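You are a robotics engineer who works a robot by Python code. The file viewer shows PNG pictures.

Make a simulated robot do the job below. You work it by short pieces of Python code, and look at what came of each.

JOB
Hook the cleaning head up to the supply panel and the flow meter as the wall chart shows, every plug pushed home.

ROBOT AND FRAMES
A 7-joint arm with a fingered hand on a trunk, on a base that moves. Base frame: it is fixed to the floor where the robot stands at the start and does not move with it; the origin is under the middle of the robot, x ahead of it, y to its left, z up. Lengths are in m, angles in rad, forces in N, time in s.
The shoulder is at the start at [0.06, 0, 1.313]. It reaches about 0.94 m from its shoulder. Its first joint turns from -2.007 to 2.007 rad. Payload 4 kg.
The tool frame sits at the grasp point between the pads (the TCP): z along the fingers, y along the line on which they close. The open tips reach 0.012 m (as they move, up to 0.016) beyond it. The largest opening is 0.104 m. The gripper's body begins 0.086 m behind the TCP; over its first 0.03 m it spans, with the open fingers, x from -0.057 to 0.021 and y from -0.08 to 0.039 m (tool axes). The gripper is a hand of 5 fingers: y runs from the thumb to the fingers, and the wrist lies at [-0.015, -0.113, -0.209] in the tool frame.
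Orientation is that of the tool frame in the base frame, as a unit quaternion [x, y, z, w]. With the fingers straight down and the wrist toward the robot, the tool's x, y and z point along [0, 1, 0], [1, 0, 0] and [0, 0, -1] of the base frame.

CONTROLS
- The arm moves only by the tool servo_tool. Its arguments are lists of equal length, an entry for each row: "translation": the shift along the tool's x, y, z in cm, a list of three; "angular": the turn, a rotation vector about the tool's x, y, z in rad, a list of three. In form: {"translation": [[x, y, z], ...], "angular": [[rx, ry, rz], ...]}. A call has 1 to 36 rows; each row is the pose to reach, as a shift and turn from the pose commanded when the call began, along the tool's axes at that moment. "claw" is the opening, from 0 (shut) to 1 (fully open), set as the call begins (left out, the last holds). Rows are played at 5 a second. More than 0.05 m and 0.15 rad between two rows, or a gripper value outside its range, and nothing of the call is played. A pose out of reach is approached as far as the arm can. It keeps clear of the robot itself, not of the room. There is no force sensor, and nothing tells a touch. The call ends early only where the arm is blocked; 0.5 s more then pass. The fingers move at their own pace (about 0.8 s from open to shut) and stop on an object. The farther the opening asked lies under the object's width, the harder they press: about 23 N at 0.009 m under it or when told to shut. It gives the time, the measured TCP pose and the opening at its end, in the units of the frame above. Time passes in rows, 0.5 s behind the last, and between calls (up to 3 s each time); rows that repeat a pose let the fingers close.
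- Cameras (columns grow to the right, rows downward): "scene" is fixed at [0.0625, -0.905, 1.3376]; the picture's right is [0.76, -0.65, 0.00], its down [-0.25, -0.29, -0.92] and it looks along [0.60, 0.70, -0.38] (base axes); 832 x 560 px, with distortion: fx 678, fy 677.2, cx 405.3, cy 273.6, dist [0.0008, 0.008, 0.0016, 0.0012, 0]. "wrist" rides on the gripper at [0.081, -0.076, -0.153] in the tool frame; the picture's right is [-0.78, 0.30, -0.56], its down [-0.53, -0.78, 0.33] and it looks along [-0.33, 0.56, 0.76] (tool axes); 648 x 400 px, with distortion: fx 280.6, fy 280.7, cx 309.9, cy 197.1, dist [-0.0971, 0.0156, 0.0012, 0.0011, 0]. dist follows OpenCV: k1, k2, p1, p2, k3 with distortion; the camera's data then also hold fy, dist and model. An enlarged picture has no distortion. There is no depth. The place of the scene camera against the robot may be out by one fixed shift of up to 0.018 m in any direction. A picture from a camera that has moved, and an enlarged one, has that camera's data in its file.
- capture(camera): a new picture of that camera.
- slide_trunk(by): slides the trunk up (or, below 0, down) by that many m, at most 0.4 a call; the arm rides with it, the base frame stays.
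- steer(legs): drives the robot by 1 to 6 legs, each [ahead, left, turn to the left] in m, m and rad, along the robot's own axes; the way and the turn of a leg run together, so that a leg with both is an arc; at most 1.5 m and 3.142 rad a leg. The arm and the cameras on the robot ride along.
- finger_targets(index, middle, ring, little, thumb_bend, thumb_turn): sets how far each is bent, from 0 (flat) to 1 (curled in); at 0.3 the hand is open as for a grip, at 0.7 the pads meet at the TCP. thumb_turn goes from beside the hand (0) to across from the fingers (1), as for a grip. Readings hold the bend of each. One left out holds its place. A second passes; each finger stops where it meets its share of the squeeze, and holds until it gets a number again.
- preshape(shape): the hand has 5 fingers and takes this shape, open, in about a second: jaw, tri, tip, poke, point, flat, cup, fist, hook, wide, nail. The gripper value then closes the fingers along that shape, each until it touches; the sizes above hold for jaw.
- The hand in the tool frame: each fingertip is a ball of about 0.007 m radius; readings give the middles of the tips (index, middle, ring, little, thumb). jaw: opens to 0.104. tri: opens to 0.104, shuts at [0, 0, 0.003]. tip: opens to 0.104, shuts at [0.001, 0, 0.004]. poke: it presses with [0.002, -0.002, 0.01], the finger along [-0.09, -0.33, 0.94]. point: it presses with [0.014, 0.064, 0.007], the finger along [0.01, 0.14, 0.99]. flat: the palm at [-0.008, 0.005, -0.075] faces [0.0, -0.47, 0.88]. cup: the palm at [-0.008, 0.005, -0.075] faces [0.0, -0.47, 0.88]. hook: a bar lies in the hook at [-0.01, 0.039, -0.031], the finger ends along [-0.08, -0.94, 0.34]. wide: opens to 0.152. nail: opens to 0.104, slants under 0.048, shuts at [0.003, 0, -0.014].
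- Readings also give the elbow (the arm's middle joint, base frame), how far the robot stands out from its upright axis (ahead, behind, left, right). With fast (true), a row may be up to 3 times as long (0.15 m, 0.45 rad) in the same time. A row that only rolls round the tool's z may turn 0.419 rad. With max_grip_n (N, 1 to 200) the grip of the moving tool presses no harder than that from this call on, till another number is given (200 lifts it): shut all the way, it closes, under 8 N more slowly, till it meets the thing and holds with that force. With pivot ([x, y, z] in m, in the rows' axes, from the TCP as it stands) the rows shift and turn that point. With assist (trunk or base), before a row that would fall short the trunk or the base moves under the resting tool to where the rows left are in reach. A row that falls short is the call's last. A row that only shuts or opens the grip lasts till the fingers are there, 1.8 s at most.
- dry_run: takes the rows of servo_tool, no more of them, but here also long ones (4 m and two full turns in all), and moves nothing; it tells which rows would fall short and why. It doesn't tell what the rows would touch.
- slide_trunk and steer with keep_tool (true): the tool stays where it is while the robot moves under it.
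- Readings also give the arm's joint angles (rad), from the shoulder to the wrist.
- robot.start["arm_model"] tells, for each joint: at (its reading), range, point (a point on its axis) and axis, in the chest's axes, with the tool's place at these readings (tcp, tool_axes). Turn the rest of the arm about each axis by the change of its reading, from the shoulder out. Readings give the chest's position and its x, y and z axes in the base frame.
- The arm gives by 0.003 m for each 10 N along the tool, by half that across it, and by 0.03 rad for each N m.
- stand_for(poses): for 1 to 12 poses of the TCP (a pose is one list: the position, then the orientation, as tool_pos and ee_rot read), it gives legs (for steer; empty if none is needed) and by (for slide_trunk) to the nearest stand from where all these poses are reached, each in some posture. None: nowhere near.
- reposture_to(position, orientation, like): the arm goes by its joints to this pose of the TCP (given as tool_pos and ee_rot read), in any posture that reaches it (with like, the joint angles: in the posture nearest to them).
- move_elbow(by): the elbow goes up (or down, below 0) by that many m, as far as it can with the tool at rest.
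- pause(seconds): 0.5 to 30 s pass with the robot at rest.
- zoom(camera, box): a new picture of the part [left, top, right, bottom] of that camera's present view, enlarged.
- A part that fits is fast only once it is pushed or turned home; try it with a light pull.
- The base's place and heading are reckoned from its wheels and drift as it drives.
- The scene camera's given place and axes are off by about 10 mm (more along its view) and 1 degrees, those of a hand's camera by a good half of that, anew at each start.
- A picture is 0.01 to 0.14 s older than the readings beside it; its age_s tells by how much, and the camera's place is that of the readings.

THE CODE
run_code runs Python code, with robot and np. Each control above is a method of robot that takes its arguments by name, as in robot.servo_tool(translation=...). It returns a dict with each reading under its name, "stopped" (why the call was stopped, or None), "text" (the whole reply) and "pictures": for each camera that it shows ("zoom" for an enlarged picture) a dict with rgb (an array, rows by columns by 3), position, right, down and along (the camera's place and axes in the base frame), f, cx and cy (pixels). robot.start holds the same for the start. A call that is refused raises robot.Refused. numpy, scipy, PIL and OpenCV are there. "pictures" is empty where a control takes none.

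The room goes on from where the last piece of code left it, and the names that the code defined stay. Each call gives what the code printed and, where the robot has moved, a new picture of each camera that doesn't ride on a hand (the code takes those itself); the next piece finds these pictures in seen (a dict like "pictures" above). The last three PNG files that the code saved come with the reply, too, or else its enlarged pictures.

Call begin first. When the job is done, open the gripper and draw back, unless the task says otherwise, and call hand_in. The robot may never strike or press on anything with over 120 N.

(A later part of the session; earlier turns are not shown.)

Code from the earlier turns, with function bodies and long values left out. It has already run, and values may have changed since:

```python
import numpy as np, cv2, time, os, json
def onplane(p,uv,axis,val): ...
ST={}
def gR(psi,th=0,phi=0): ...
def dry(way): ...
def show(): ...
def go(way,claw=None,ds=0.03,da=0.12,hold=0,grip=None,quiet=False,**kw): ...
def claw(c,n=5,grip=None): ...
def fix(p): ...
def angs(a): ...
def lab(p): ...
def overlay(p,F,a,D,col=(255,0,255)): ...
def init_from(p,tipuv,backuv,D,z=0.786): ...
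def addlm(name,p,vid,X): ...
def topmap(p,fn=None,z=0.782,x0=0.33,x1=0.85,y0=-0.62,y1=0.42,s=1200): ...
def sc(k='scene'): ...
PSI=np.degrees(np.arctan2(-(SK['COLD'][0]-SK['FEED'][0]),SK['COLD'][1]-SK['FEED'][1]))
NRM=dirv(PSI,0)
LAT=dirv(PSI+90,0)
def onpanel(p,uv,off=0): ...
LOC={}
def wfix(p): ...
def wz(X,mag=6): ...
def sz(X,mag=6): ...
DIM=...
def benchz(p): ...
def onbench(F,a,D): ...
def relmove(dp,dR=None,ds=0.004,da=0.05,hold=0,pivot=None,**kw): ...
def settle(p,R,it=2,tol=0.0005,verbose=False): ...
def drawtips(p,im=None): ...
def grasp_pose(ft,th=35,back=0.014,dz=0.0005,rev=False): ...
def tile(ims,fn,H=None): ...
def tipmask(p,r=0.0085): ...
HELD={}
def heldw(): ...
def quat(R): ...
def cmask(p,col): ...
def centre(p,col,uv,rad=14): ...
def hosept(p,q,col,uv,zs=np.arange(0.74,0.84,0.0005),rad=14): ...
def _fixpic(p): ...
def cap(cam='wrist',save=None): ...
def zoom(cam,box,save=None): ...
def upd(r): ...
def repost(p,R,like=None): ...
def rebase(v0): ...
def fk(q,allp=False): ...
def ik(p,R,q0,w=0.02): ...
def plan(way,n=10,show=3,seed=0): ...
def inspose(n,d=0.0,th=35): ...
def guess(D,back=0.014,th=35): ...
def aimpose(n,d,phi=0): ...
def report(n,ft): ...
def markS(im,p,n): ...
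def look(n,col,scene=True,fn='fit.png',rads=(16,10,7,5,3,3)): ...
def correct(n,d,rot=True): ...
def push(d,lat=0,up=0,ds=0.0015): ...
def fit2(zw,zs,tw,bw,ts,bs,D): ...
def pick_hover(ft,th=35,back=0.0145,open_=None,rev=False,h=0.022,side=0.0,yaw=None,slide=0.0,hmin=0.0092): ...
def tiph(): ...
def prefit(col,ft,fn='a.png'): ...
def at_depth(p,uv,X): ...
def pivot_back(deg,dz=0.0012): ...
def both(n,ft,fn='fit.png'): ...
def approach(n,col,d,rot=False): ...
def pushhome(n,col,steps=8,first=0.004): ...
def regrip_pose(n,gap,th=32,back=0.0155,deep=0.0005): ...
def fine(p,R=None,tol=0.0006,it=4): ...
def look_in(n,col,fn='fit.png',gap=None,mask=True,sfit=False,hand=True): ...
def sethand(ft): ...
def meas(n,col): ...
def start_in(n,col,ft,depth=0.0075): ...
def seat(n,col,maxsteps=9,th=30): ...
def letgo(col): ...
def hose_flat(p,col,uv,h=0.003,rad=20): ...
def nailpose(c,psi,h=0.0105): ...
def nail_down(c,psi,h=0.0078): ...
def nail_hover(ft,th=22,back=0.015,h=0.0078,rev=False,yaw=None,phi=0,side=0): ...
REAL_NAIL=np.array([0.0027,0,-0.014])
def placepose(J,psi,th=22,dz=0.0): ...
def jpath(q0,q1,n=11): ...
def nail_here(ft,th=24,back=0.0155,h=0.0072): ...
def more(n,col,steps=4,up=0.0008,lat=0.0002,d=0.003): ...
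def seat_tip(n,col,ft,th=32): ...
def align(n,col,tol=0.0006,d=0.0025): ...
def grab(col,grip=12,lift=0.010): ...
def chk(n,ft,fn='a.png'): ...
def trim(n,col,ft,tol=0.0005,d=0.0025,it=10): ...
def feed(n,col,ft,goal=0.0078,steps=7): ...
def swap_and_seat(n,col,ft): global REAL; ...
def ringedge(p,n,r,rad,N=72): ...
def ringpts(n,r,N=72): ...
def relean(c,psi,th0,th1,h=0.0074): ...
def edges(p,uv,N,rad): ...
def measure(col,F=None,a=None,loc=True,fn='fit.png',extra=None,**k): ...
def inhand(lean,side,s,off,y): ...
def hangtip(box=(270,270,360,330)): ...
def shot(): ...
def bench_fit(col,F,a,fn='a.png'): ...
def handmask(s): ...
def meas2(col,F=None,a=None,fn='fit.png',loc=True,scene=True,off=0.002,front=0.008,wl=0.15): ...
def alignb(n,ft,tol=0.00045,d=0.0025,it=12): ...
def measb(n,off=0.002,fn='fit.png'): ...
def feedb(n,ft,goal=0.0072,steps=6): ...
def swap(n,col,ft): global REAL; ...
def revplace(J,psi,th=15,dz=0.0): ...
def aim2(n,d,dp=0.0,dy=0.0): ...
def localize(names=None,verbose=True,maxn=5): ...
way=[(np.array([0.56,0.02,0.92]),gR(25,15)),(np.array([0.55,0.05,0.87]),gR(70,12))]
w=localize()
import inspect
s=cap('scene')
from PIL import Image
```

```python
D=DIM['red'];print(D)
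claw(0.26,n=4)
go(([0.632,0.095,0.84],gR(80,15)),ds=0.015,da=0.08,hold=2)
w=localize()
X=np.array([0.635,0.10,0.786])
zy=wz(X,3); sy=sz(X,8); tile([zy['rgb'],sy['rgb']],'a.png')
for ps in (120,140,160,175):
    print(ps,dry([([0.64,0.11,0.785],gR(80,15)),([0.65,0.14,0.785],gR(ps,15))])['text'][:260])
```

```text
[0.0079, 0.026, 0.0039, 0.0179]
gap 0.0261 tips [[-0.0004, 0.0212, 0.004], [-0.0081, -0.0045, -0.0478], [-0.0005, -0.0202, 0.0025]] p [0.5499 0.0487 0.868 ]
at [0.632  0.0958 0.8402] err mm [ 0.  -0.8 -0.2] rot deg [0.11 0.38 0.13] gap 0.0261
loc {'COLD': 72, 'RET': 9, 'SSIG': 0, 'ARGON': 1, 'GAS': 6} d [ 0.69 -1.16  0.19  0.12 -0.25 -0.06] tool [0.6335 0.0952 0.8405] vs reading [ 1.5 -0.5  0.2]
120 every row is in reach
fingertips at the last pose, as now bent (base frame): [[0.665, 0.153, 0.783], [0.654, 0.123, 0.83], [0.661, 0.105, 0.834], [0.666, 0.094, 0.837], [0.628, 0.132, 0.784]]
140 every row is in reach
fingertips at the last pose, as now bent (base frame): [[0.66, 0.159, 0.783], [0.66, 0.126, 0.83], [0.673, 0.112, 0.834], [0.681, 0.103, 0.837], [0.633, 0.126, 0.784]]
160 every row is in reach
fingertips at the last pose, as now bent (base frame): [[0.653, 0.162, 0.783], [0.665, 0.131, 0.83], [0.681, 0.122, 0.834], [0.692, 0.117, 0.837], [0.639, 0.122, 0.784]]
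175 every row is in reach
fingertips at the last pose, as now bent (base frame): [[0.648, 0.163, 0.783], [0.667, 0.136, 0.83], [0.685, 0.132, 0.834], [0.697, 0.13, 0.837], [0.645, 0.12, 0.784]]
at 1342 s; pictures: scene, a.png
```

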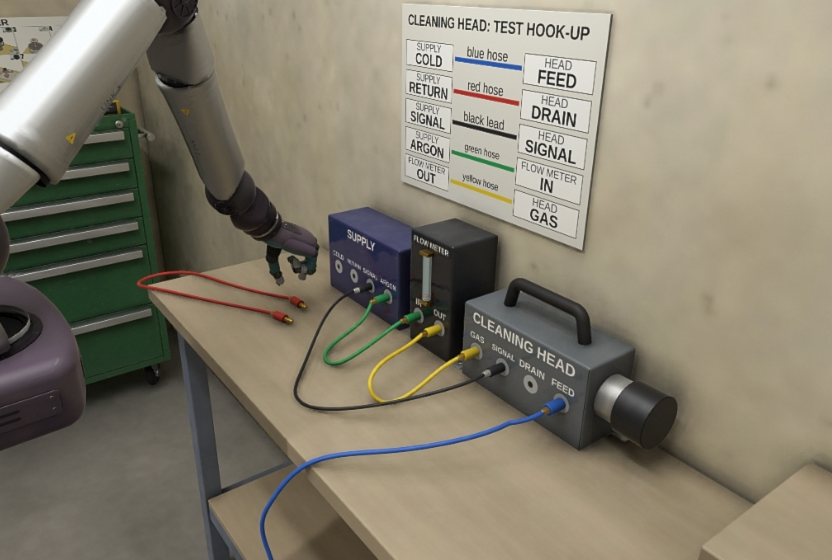

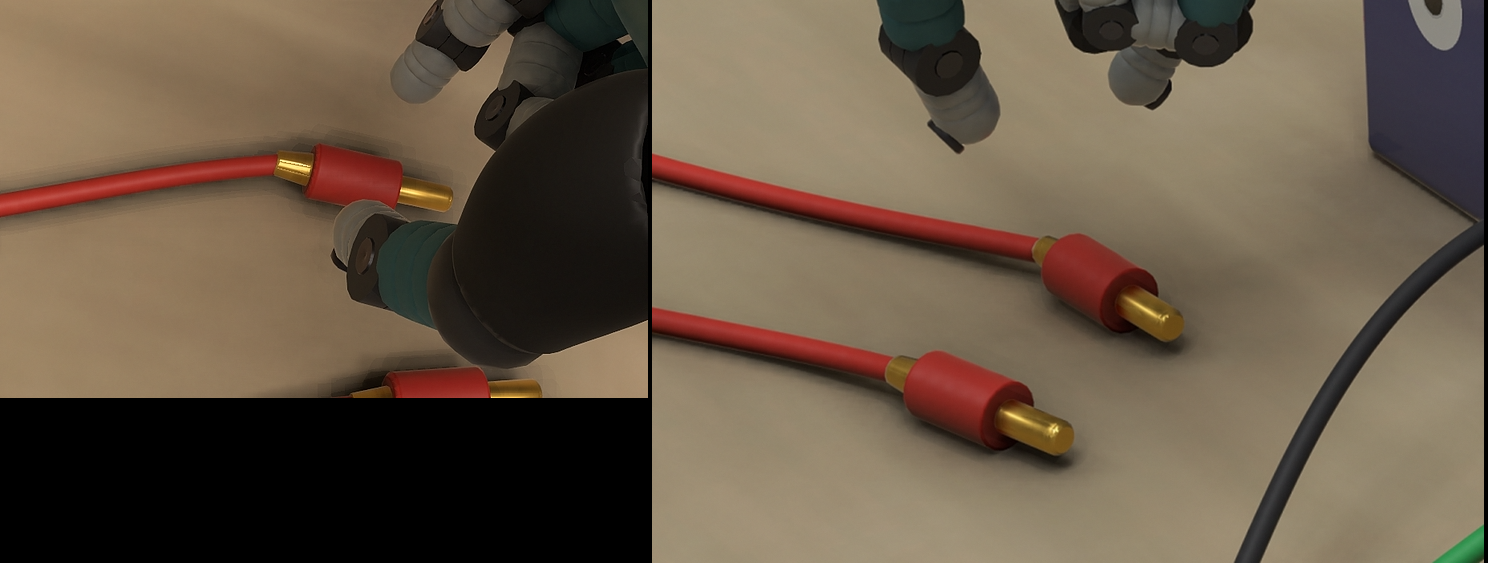

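```python
f=fit2(zy,sy,(452,200),(276,165),(1172-652,326),(1036-652,248),D)
print(f['F'],angs(f['a']))
tile([overlay(zy,f['F'],f['a'],D),overlay(sy,f['F'],f['a'],D)],'b.png')
# r1 from scene alone
t1=onplane(sy,(1062-652,438),2,0.786);b1=onplane(sy,(890-652,369),2,0.786);print('r1',t1,b1,angs((t1-b1)/np.linalg.norm(t1-b1)))
t2=onplane(sy,(1172-652,326),2,0.786);b2=onplane(sy,(1036-652,248),2,0.786);print('r2',t2,b2)
```

```text
tri [ 0.5  0.9 54.2]
F [0.6401 0.0815 0.7867] yaw,pitch [-88.4  -0.8] D [ 7.8999 26.      3.9    17.9   ] inl [(0, 'pin', 56, 57), (0, 'body', 93, 130), (1, 'pin', 64, 69), (1, 'body', 108, 129)] sd [0.07 0.08 0.09 0.08 0.1 ] shifts [ 0.21 -0.08  0.09 -0.21  0.08 -0.09]
[0.6401 0.0815 0.7867] (np.float64(-88.40787007110963), np.float64(-0.7955299849996619))
r1 [0.5924 0.0336 0.786 ] [0.5801 0.0869 0.786 ] (np.float64(-77.05992725091343), np.float64(0.0))
r2 [0.641  0.0656 0.786 ] [0.6386 0.1211 0.786 ]
at 1342 s; pictures: b.png
```

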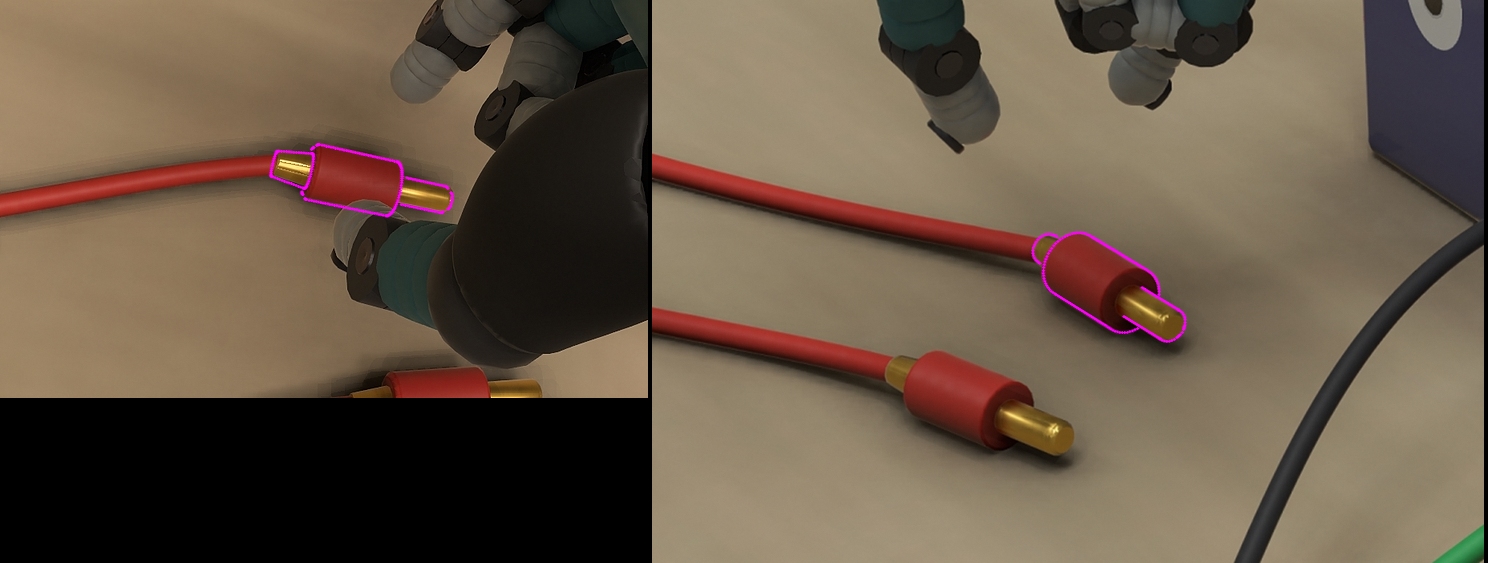

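```python
out=pick_hover(f,th=15,back=0.014,open_=0.26,rev=True,hmin=0.0088)
show()
zy=wz(f['F'],4); sy=sz(f['F'],8); tile([overlay(zy,f['F'],f['a'],D),sy['rgb']],'a.png')
```

```text
at [0.6388 0.0933 0.8144] err mm [ 0.9  0.8 -1.3] rot deg [-0.27 -0.07 -0.36] gap 0.0261
hover err [  0.1  -0.6 -12.6]
low err [-0.6 -0.7 -3.5]
down err [-0.2  0.2 -1.4] gap 0.0264 tip heights [ 9.4 10.3]
p [0.6385 0.0942 0.7923] gap 0.0264 q [-0.08, 1.018, 0.407, 1.691, 0.789, -0.328, -0.606] elbow [0.405, -0.1221, 1.2841]
at 1346 s; pictures: scene, a.png
```

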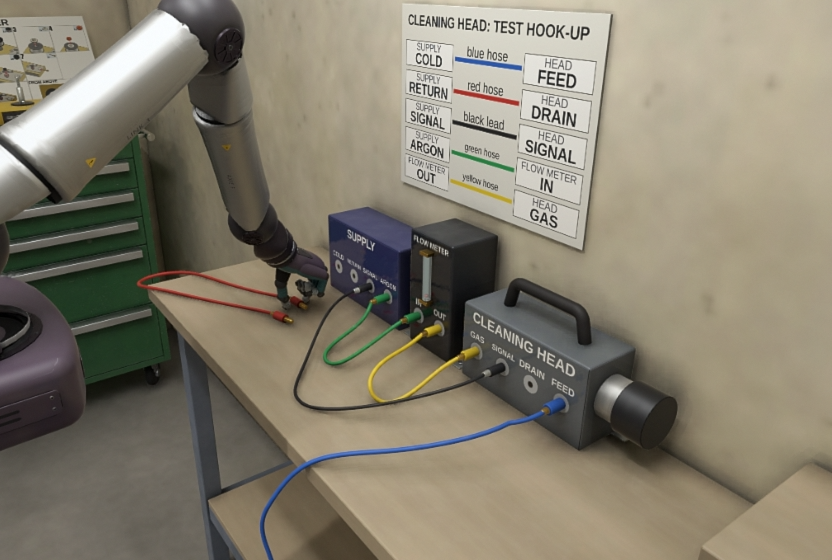

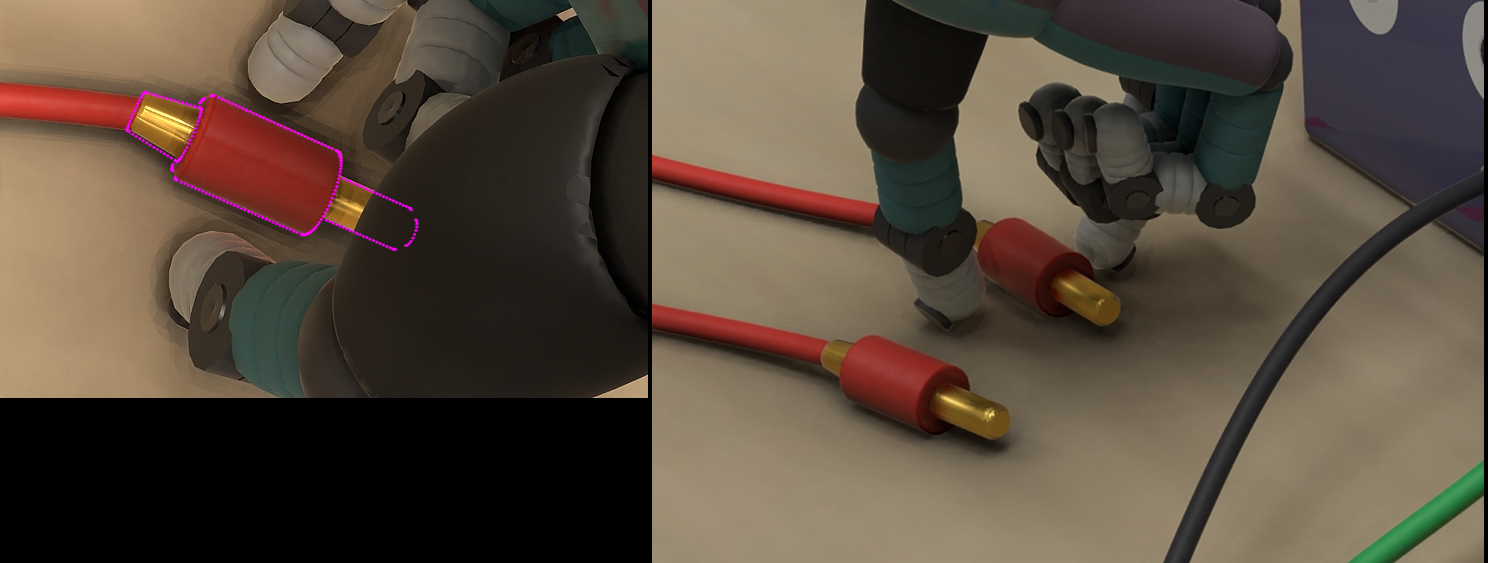

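```python
relmove([0,0,-0.001],hold=1)
claw(0,n=8,grip=6)
relmove([0,0,0.004],hold=2)
localize(verbose=False,maxn=3)
ft=measure('red',F=f['F']+[0,0,0.004],a=f['a'],extra=[sz(f['F'],8)['rgb']],fn='a.png')
print(ft['F'],angs(ft['a']),HELD)
```

```text
gap 0.0099 tips [[0.0023, 0.0096, 0.0041], [-0.0075, -0.0038, -0.0568], [0.001, -0.0158, 0.0029]] p [0.638  0.0934 0.7925]
inl 0.40 in hand: F [-13.6  -1.9   2. ] lean -165.0 side 0.5 s=-13.6 below pads -0.6 y -2.1 gap 0.0083
[0.6376 0.0798 0.7886] (np.float64(-88.23171558715397), np.float64(0.13759647833916258)) {'F': array([-0.0136, -0.0019,  0.002 ]), 'a': array([-0.966 ,  0.009 , -0.2583]), 'D': array([0.0079, 0.026 , 0.0039, 0.0179]), 'off': np.float64(-0.0006110483090269555), 's': np.float64(-0.013574196434902628)}
at 1350 s; pictures: scene, a.png
```

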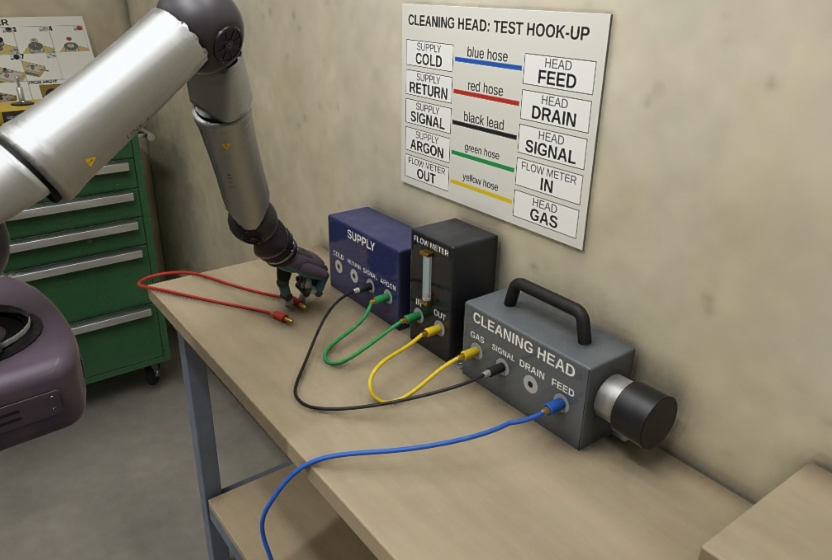

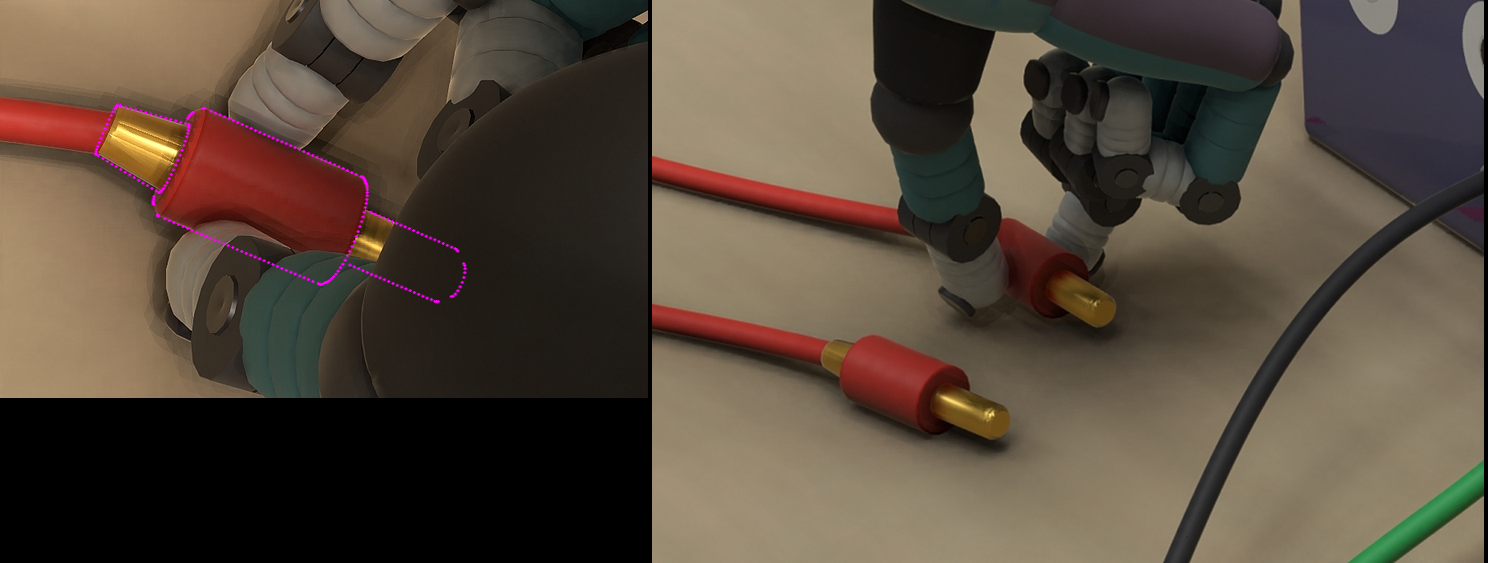

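```python
p,R=revplace((0.622,0.123),-52,th=15,dz=0.003)
off=ST['p']-LOC['tp']
print(p,off)
go((p,R),ds=0.004,da=0.05,hold=2)
localize(verbose=False,maxn=3)
ft=measure('red',extra=[sz(heldw()[0],5)['rgb']],fn='a.png');print(ft['F'],angs(ft['a']),tiph())
```

```text
[0.6382 0.106  0.7954] [-0.0001 -0.0003  0.001 ]
at [0.6366 0.1074 0.7954] err mm [ 1.6 -1.4 -0.1] rot deg [ 0.02  0.3  -0.17] gap 0.0083
inl 0.38 in hand: F [-13.6  -2.7   2.1] lean -162.7 side -1.1 s=-13.6 below pads -1.3 y -2.5 gap 0.0083
[0.6432 0.0951 0.7888] (np.float64(-52.931418943719606), np.float64(2.6583367090946215)) [10.6 12.1]
at 1353 s; pictures: scene, a.png
```

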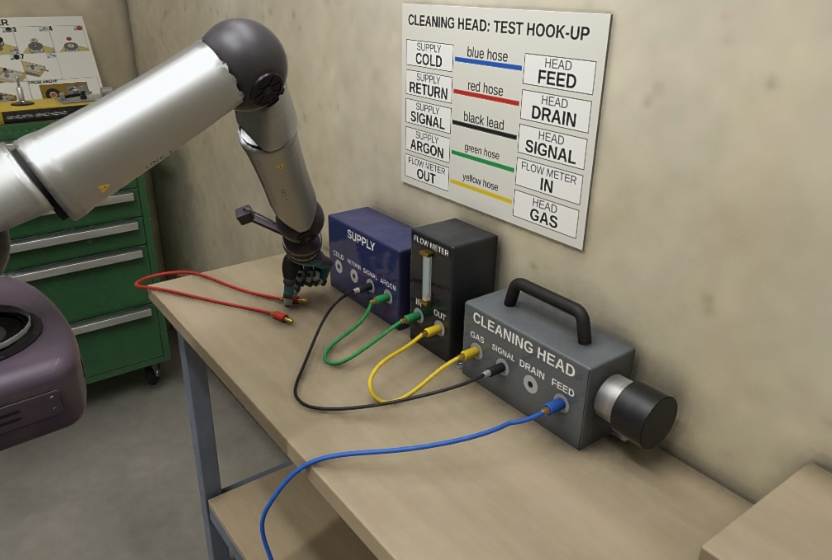

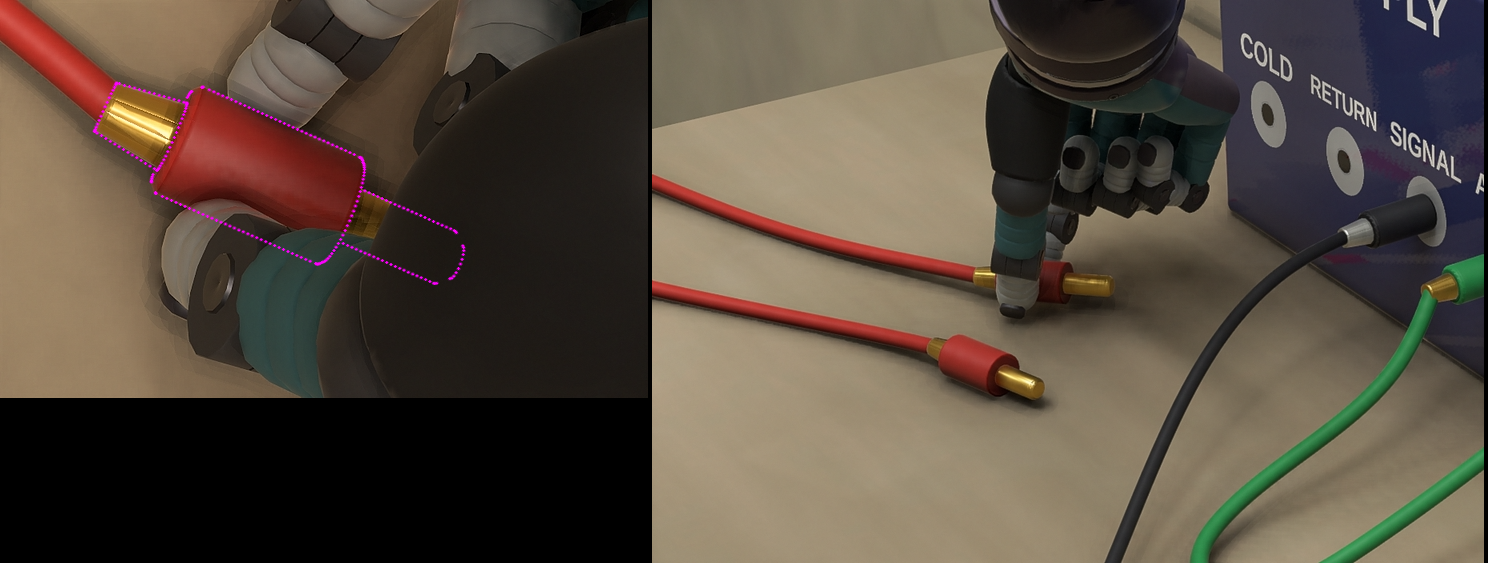

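```python
relmove([0,0,-0.0025],hold=2)
claw(0.25,n=6)
a1=sz(ft['F'],6)['rgb']
relmove([-0.004,0,0.035],ds=0.008,hold=2)
tile([a1,sz(ft['F'],6)['rgb']],'a.png')
```

```text
gap 0.0308 tips [[-0.0005, 0.0207, 0.0039], [-0.0089, -0.0037, -0.048], [0.0004, -0.0247, 0.0037]] p [0.6376 0.1072 0.7926]
at 1358 s; pictures: scene, a.png
```

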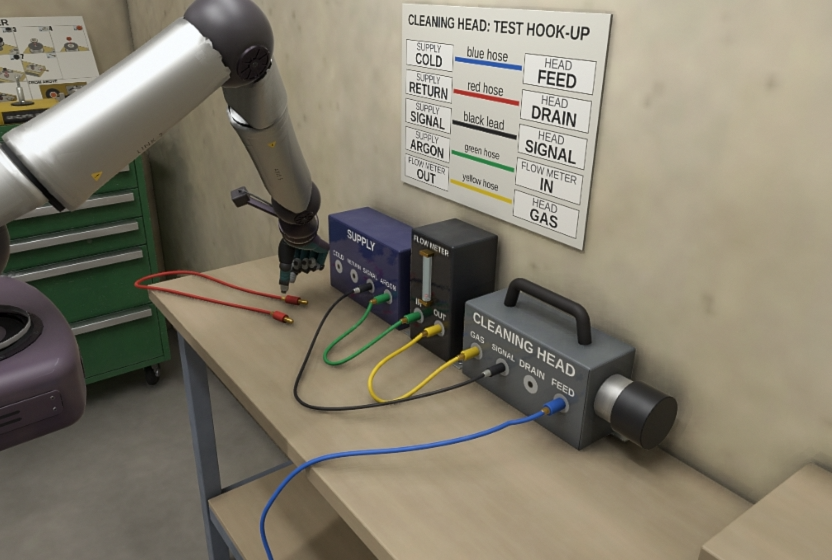

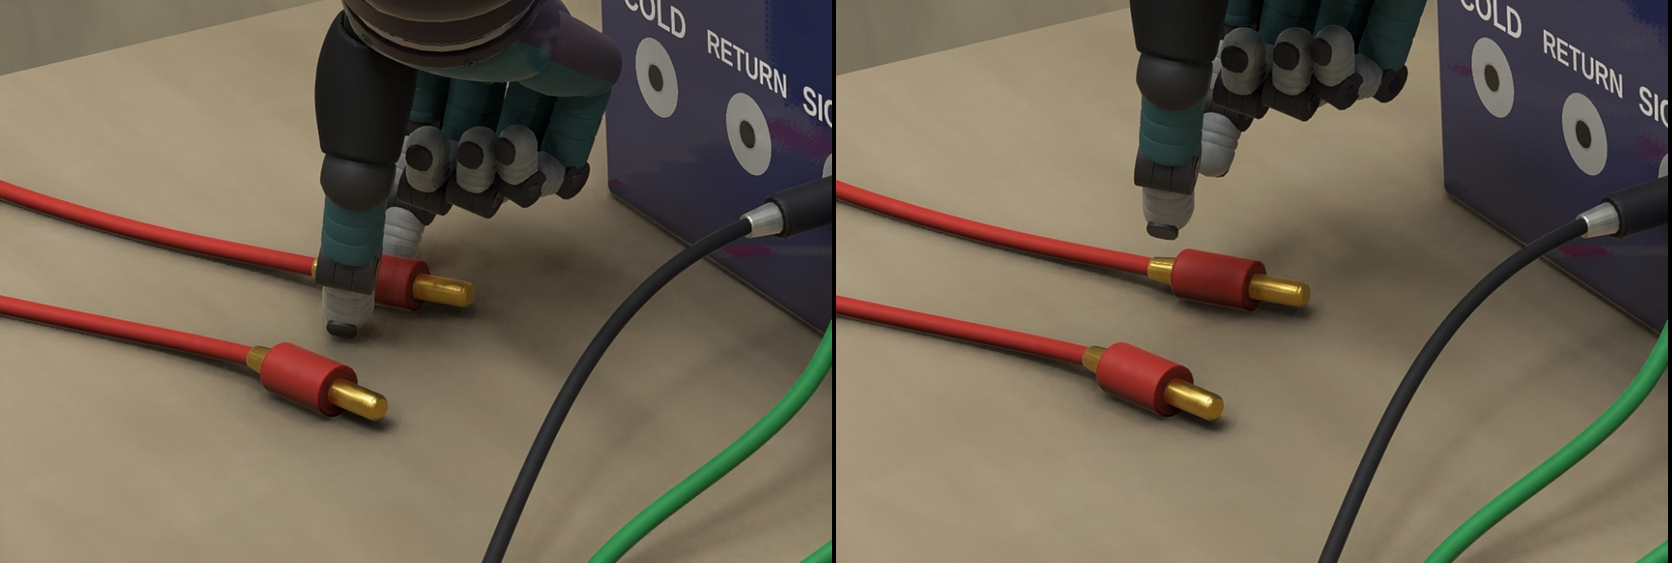

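```python
go(([0.59,0.09,0.87],gR(100,15)),ds=0.015,da=0.1,hold=1)
for ps,th in ((-50,25),(-58,25),(-45,25)):
    way=[([0.58,0.09,0.87],gR(30,15)),([0.60,0.09,0.86],gR(-30,22)),([0.64,0.10,0.80],gR(ps,th)),([0.645,0.10,0.773],gR(ps,th)),([0.69,0.045,0.82],gR(PSI,th))]
    print(ps,dry(way)['text'][:500])
```

```text
at [0.5903 0.0887 0.8719] err mm [-0.3  1.3 -1.9] rot deg [ 0.02 -0.35  0.23] gap 0.0285
-50 every row is in reach
fingertips at the last pose, as now bent (base frame): [[0.689, 0.027, 0.815], [0.66, 0.054, 0.858], [0.643, 0.058, 0.858], [0.63, 0.06, 0.859], [0.69, 0.069, 0.816]]
-58 would fall short: row 3, 4 (row 3: joint 6 at its end (1 is at the shoulder); short by 0.005 m and 0.035 rad; another posture of the arm reaches the last pose; with assist the robot looks for a place from which the rows are in reach)
fingertips at the last pose, as now bent (base frame): [[0.689, 0.027, 0.815], [0.66, 0.054, 0.858], [0.643, 0.058, 0.858], [0.63, 0.06, 0.859], [0.69, 0.069, 0.816]]
-45 every row is in reach
fingertips at the last pose, as now bent (base frame): [[0.689, 0.027, 0.815], [0.66, 0.054, 0.858], [0.643, 0.058, 0.858], [0.63, 0.06, 0.859], [0.69, 0.069, 0.816]]
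at 1360 s; pictures: scene
```

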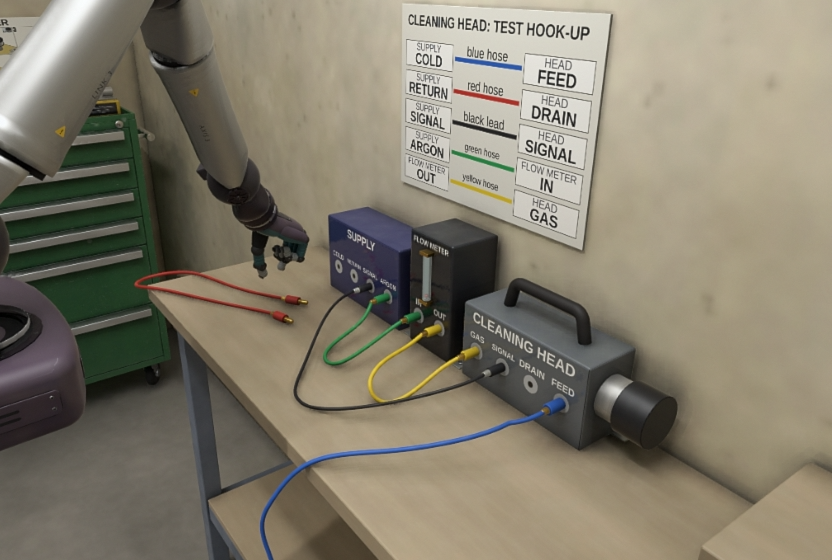

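```python
go([([0.58,0.09,0.87],gR(30,15)),([0.61,0.10,0.86],gR(-48,24))],ds=0.02,da=0.12,hold=1)
upd(robot.preshape(shape='nail')); REAL=REAL_NAIL
claw(0.25,n=5)
go(([0.638,0.105,0.825],gR(-49,24)),ds=0.012,hold=2)
w=localize()
X=np.array([0.642,0.098,0.786])
zy=wz(X,3); sy=sz(X,8); tile([zy['rgb'],sy['rgb']],'a.png')
```

```text
at [0.6102 0.1011 0.8597] err mm [-0.2 -1.1  0.3] rot deg [-0.05 -0.13 -0.34] gap 0.0285
gap 0.0255 tips [[0.0019, 0.0195, -0.0132], [-0.0096, -0.0025, -0.0471], [0.0022, -0.0209, -0.0148]] p [0.6101 0.101  0.8595]
at [0.6387 0.1042 0.8238] err mm [-0.7  0.8  1.2] rot deg [0.05 0.2  0.04] gap 0.0255
loc {'COLD': 72, 'RET': 72, 'SSIG': 56, 'ARGON': 58, 'OUT': 56} d [-0.13 -0.31 -0.58  0.68  0.19 -0.24] tool [0.6383 0.1031 0.8226] vs reading [-0.3 -1.1 -1.3]
at 1370 s; pictures: scene, a.png
```

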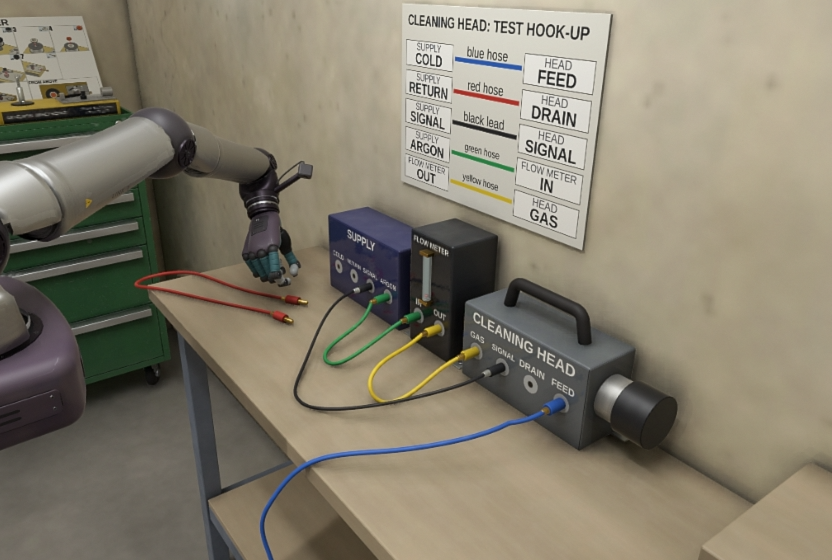

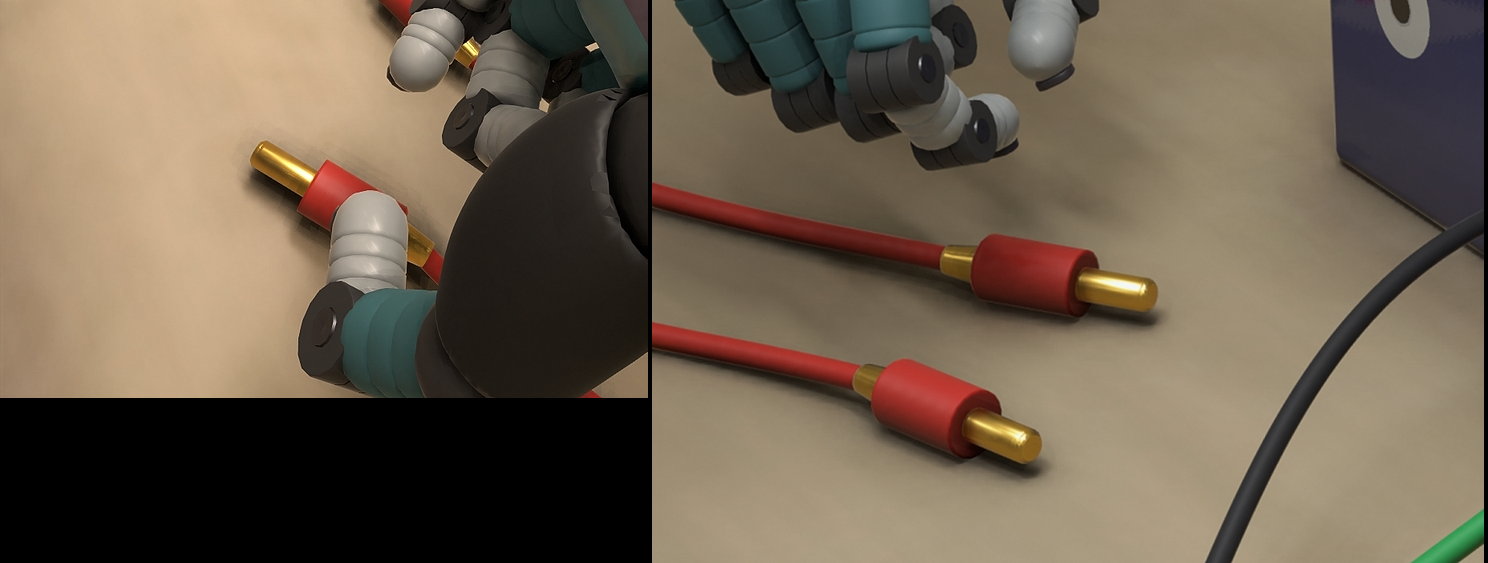

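```python
f=fit2(zy,sy,(256,152),(428,256),(1152-652,295),(943-652,260),D)
print(dry([(f['F']-f['a']*0.0155+[0.003,-0.004,-0.012],gR(-50,24))])['text'][:200])
nail_hover(f,th=24,back=0.0155,h=0.0072,yaw=-50)
show()
f2=prefit('red',f)
```

```text
tri [ 0.2  0.8 54.2]
F [0.6447 0.0948 0.7868] yaw,pitch [-60.3  -0.4] D [ 7.9 26.   3.9 17.9] inl [(0, 'pin', 59, 59), (0, 'body', 104, 149), (1, 'pin', 65, 65), (1, 'body', 106, 137)] sd [0.06 0.07 0.07 0.08 0.07] shifts [ 0.17 -0.11 -0.02 -0.17  0.11  0.02]
every row is in reach
fingertips at the last pose, as now bent (base frame): [[0.62, 0.097, 0.788], [0.623, 0.13, 0.814], [0.614, 0.146, 0.815], [0.607, 0.157, 0.817], [0.651, 0.124, 0.79]]
hover err [ -1.7  -0.9 -12.7]
low err [ 1.   1.2 -6.3]
tip heights [9.  9.5] err [ 0.5 -0.6 -1.3] gap 0.0256
p [0.6382 0.1062 0.7747] gap 0.0256 q [-0.602, 1.656, 0.243, 0.243, 2.512, -1.897, 0.105] elbow [0.3951, 0.0496, 1.0725]
in hand: F [16.8  1.5 -6.4] lean 23.8 side 10.4 s=-16.0 below pads 1.2 y -1.4 gap 0.0256
at 1375 s; pictures: scene, a.png
```

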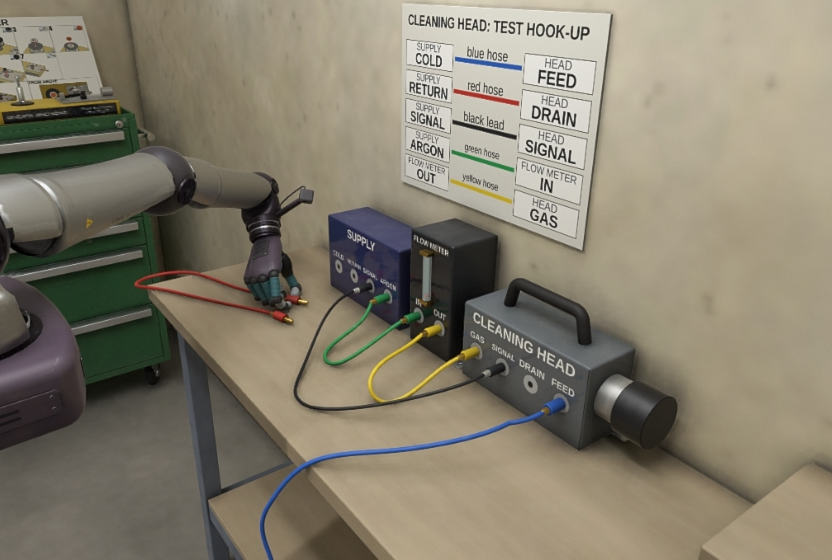

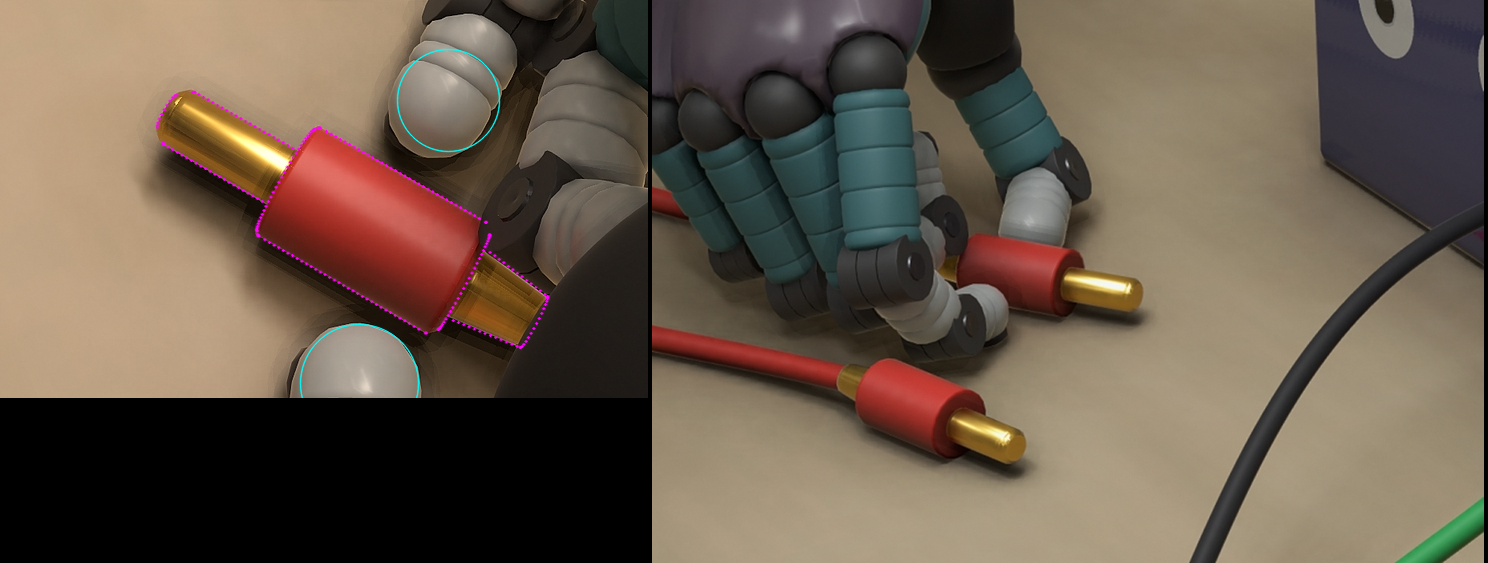

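```python
relmove([0,0,-0.001],hold=1)
ft=grab('red')
```

```text
gap 0.0118 tips [[0.0038, 0.012, -0.0137], [-0.0076, -0.0034, -0.0544], [0.0036, -0.0134, -0.0145]] p [0.6398 0.107  0.7732]
inl 0.72 in hand: F [17.5  0.3 -6. ] lean 24.0 side 5.7 s=-16.7 below pads 1.4 y -1.4 gap 0.0099
at 1379 s; pictures: scene, a.png
```

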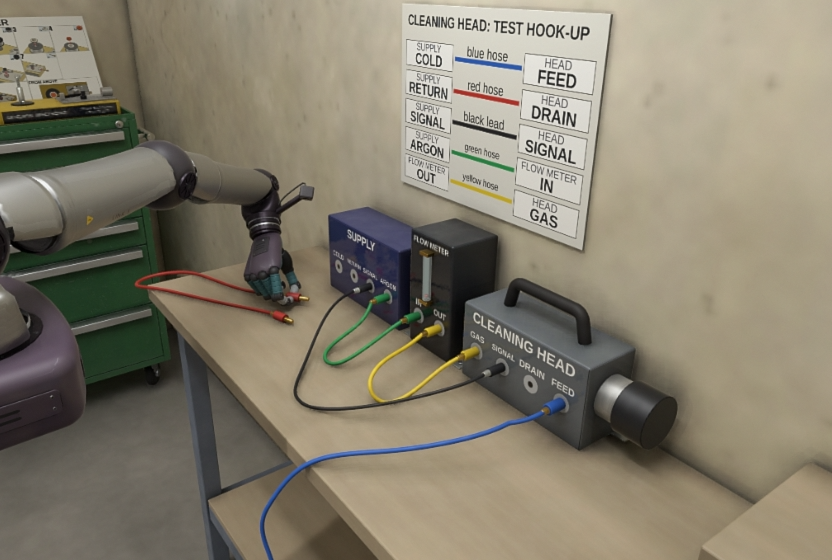

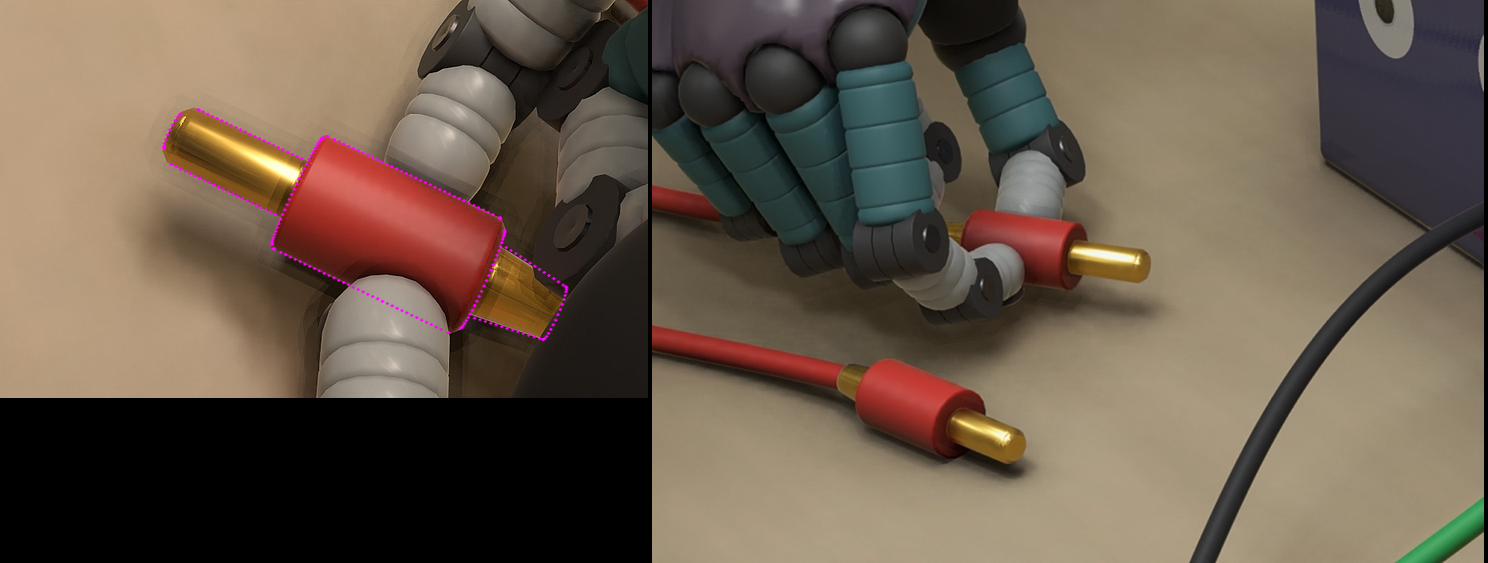

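```python
BIAS=np.array([0,0.0,0.0])
p,R=aimpose('RET',0.016)
way=[(ST['p']+[0,0,0.025],ST['R']),(p-NRM*0.02+LAT*0.02+[0,0,0.003],R)]
print(p,dry(way)['text'][:120])
go(way,ds=0.007,da=0.06,hold=2)
ft=measure('red',extra=[sz(heldw()[0],6)['rgb']],fn='a.png');show()
```

```text
[0.6838 0.0413 0.8212] every row is in reach
fingertips at the last pose, as now bent (base frame): [[0.66, 0.053, 0.838], [0.631, 0.066, 0.875
at [0.6656 0.0622 0.8247] err mm [-0.4  0.4 -0.6] rot deg [0.11 0.04 0.24] gap 0.0098
inl 0.69 in hand: F [17.9 -0.1 -7.9] lean 16.0 side 6.8 s=-16.2 below pads 1.6 y -2.0 gap 0.0098
p [0.6656 0.0622 0.8247] gap 0.0098 q [-0.494, 1.108, 0.204, 1.278, 2.072, -1.159, -0.201] elbow [0.3812, -0.0009, 1.2603]
at 1386 s; pictures: scene, a.png
```

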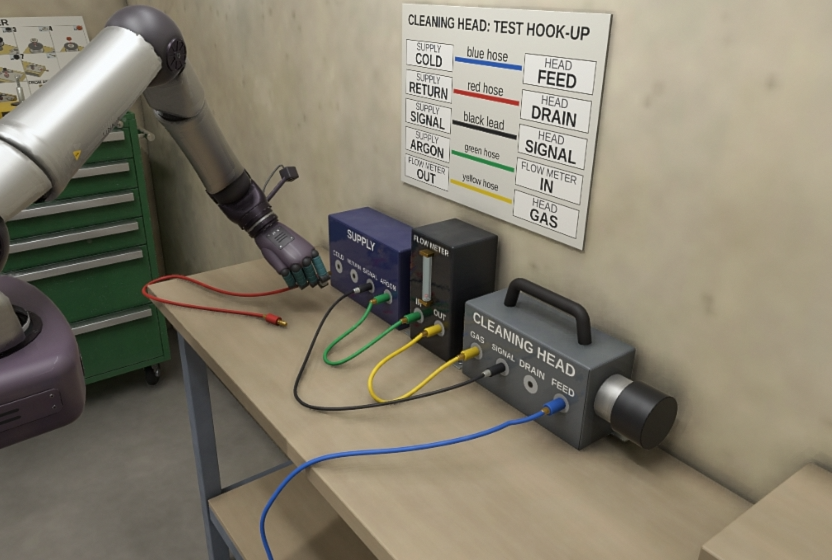

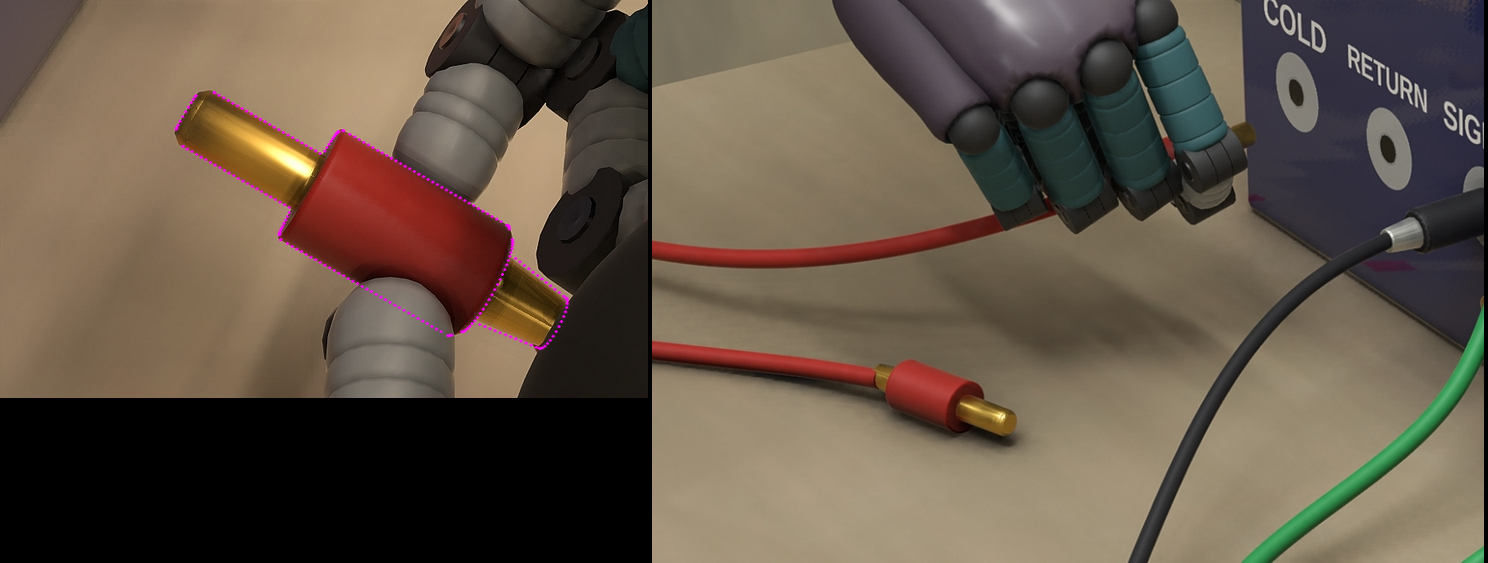

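```python
p,R=aim2('RET',0.012,dp=6.0)
go((p,R),ds=0.005,da=0.05,hold=2)
ft=meas('RET','red')
chk('RET',ft)
```

```text
at [0.6875 0.0401 0.8189] err mm [ 0.3  0.  -1.2] rot deg [-0.17  0.19  0.11] gap 0.0099
inl 0.66 in hand: F [ 19.3   0.5 -11.9] lean 1.7 side 9.0 s=-16.5 below pads 1.6 y -2.1 gap 0.0099
RET: tip 13.46 mm short, left -0.97 up 9.55 | axis at face left -1.61 up 14.52 | yaw -2.7 pitch 20.2 | body gap 30.23
at 1394 s; pictures: scene, a.png
```

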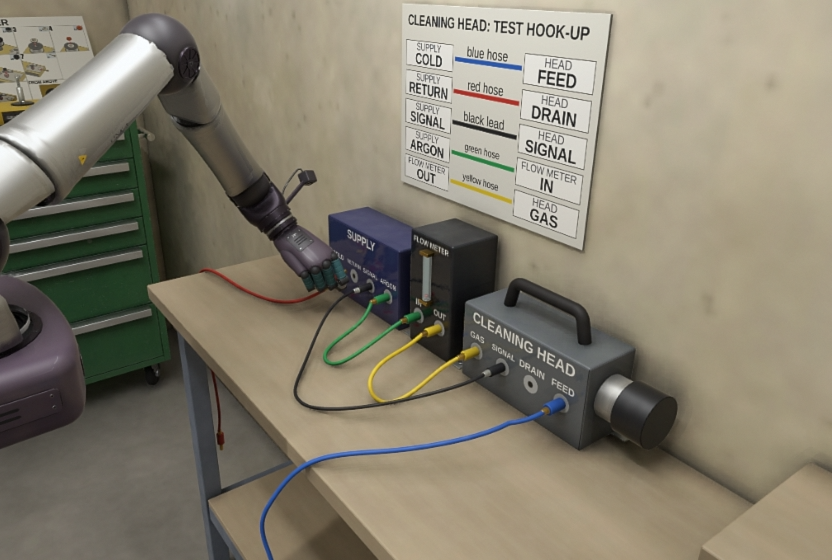

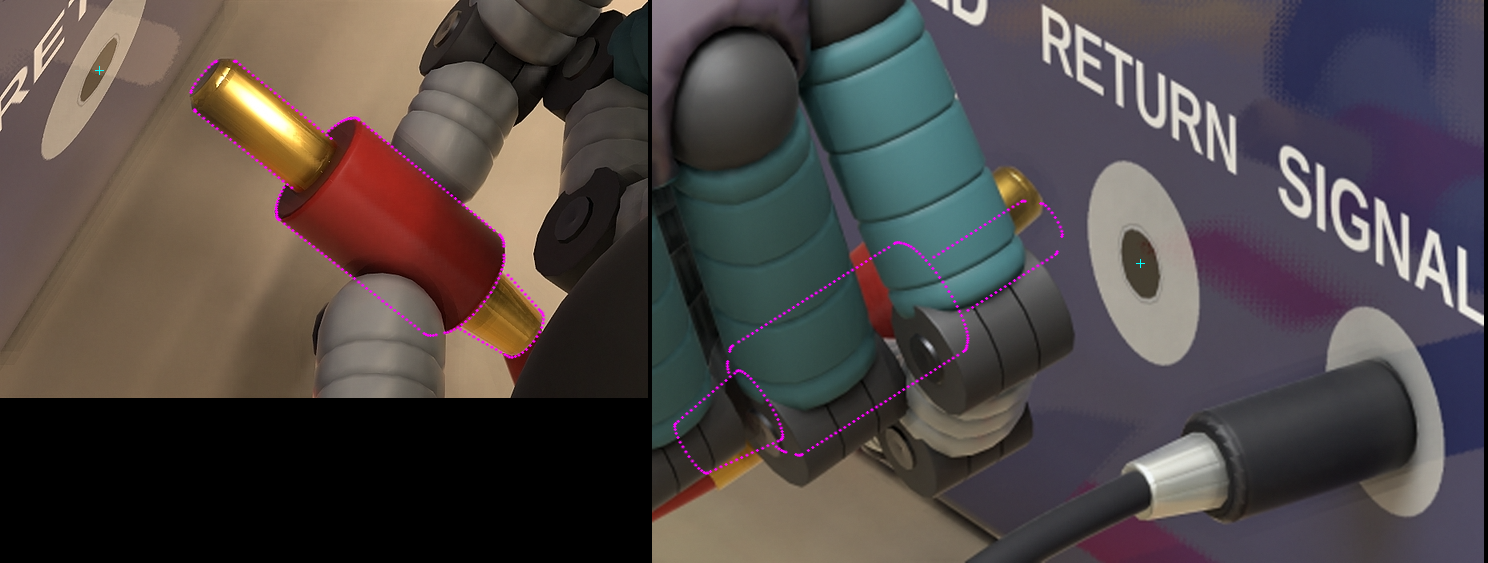

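```python
upd(robot.pause(seconds=10))
ft=meas('RET','red')
chk('RET',ft)
```

```text
inl 0.64 in hand: F [ 19.5   0.8 -15.9] lean -12.2 side 9.9 s=-16.7 below pads 1.7 y -2.0 gap 0.01
RET: tip 16.78 mm short, left -1.73 up 17.22 | axis at face left -3.15 up 28.51 | yaw -4.8 pitch 33.8 | body gap 31.60
at 1415 s; pictures: scene, a.png
```

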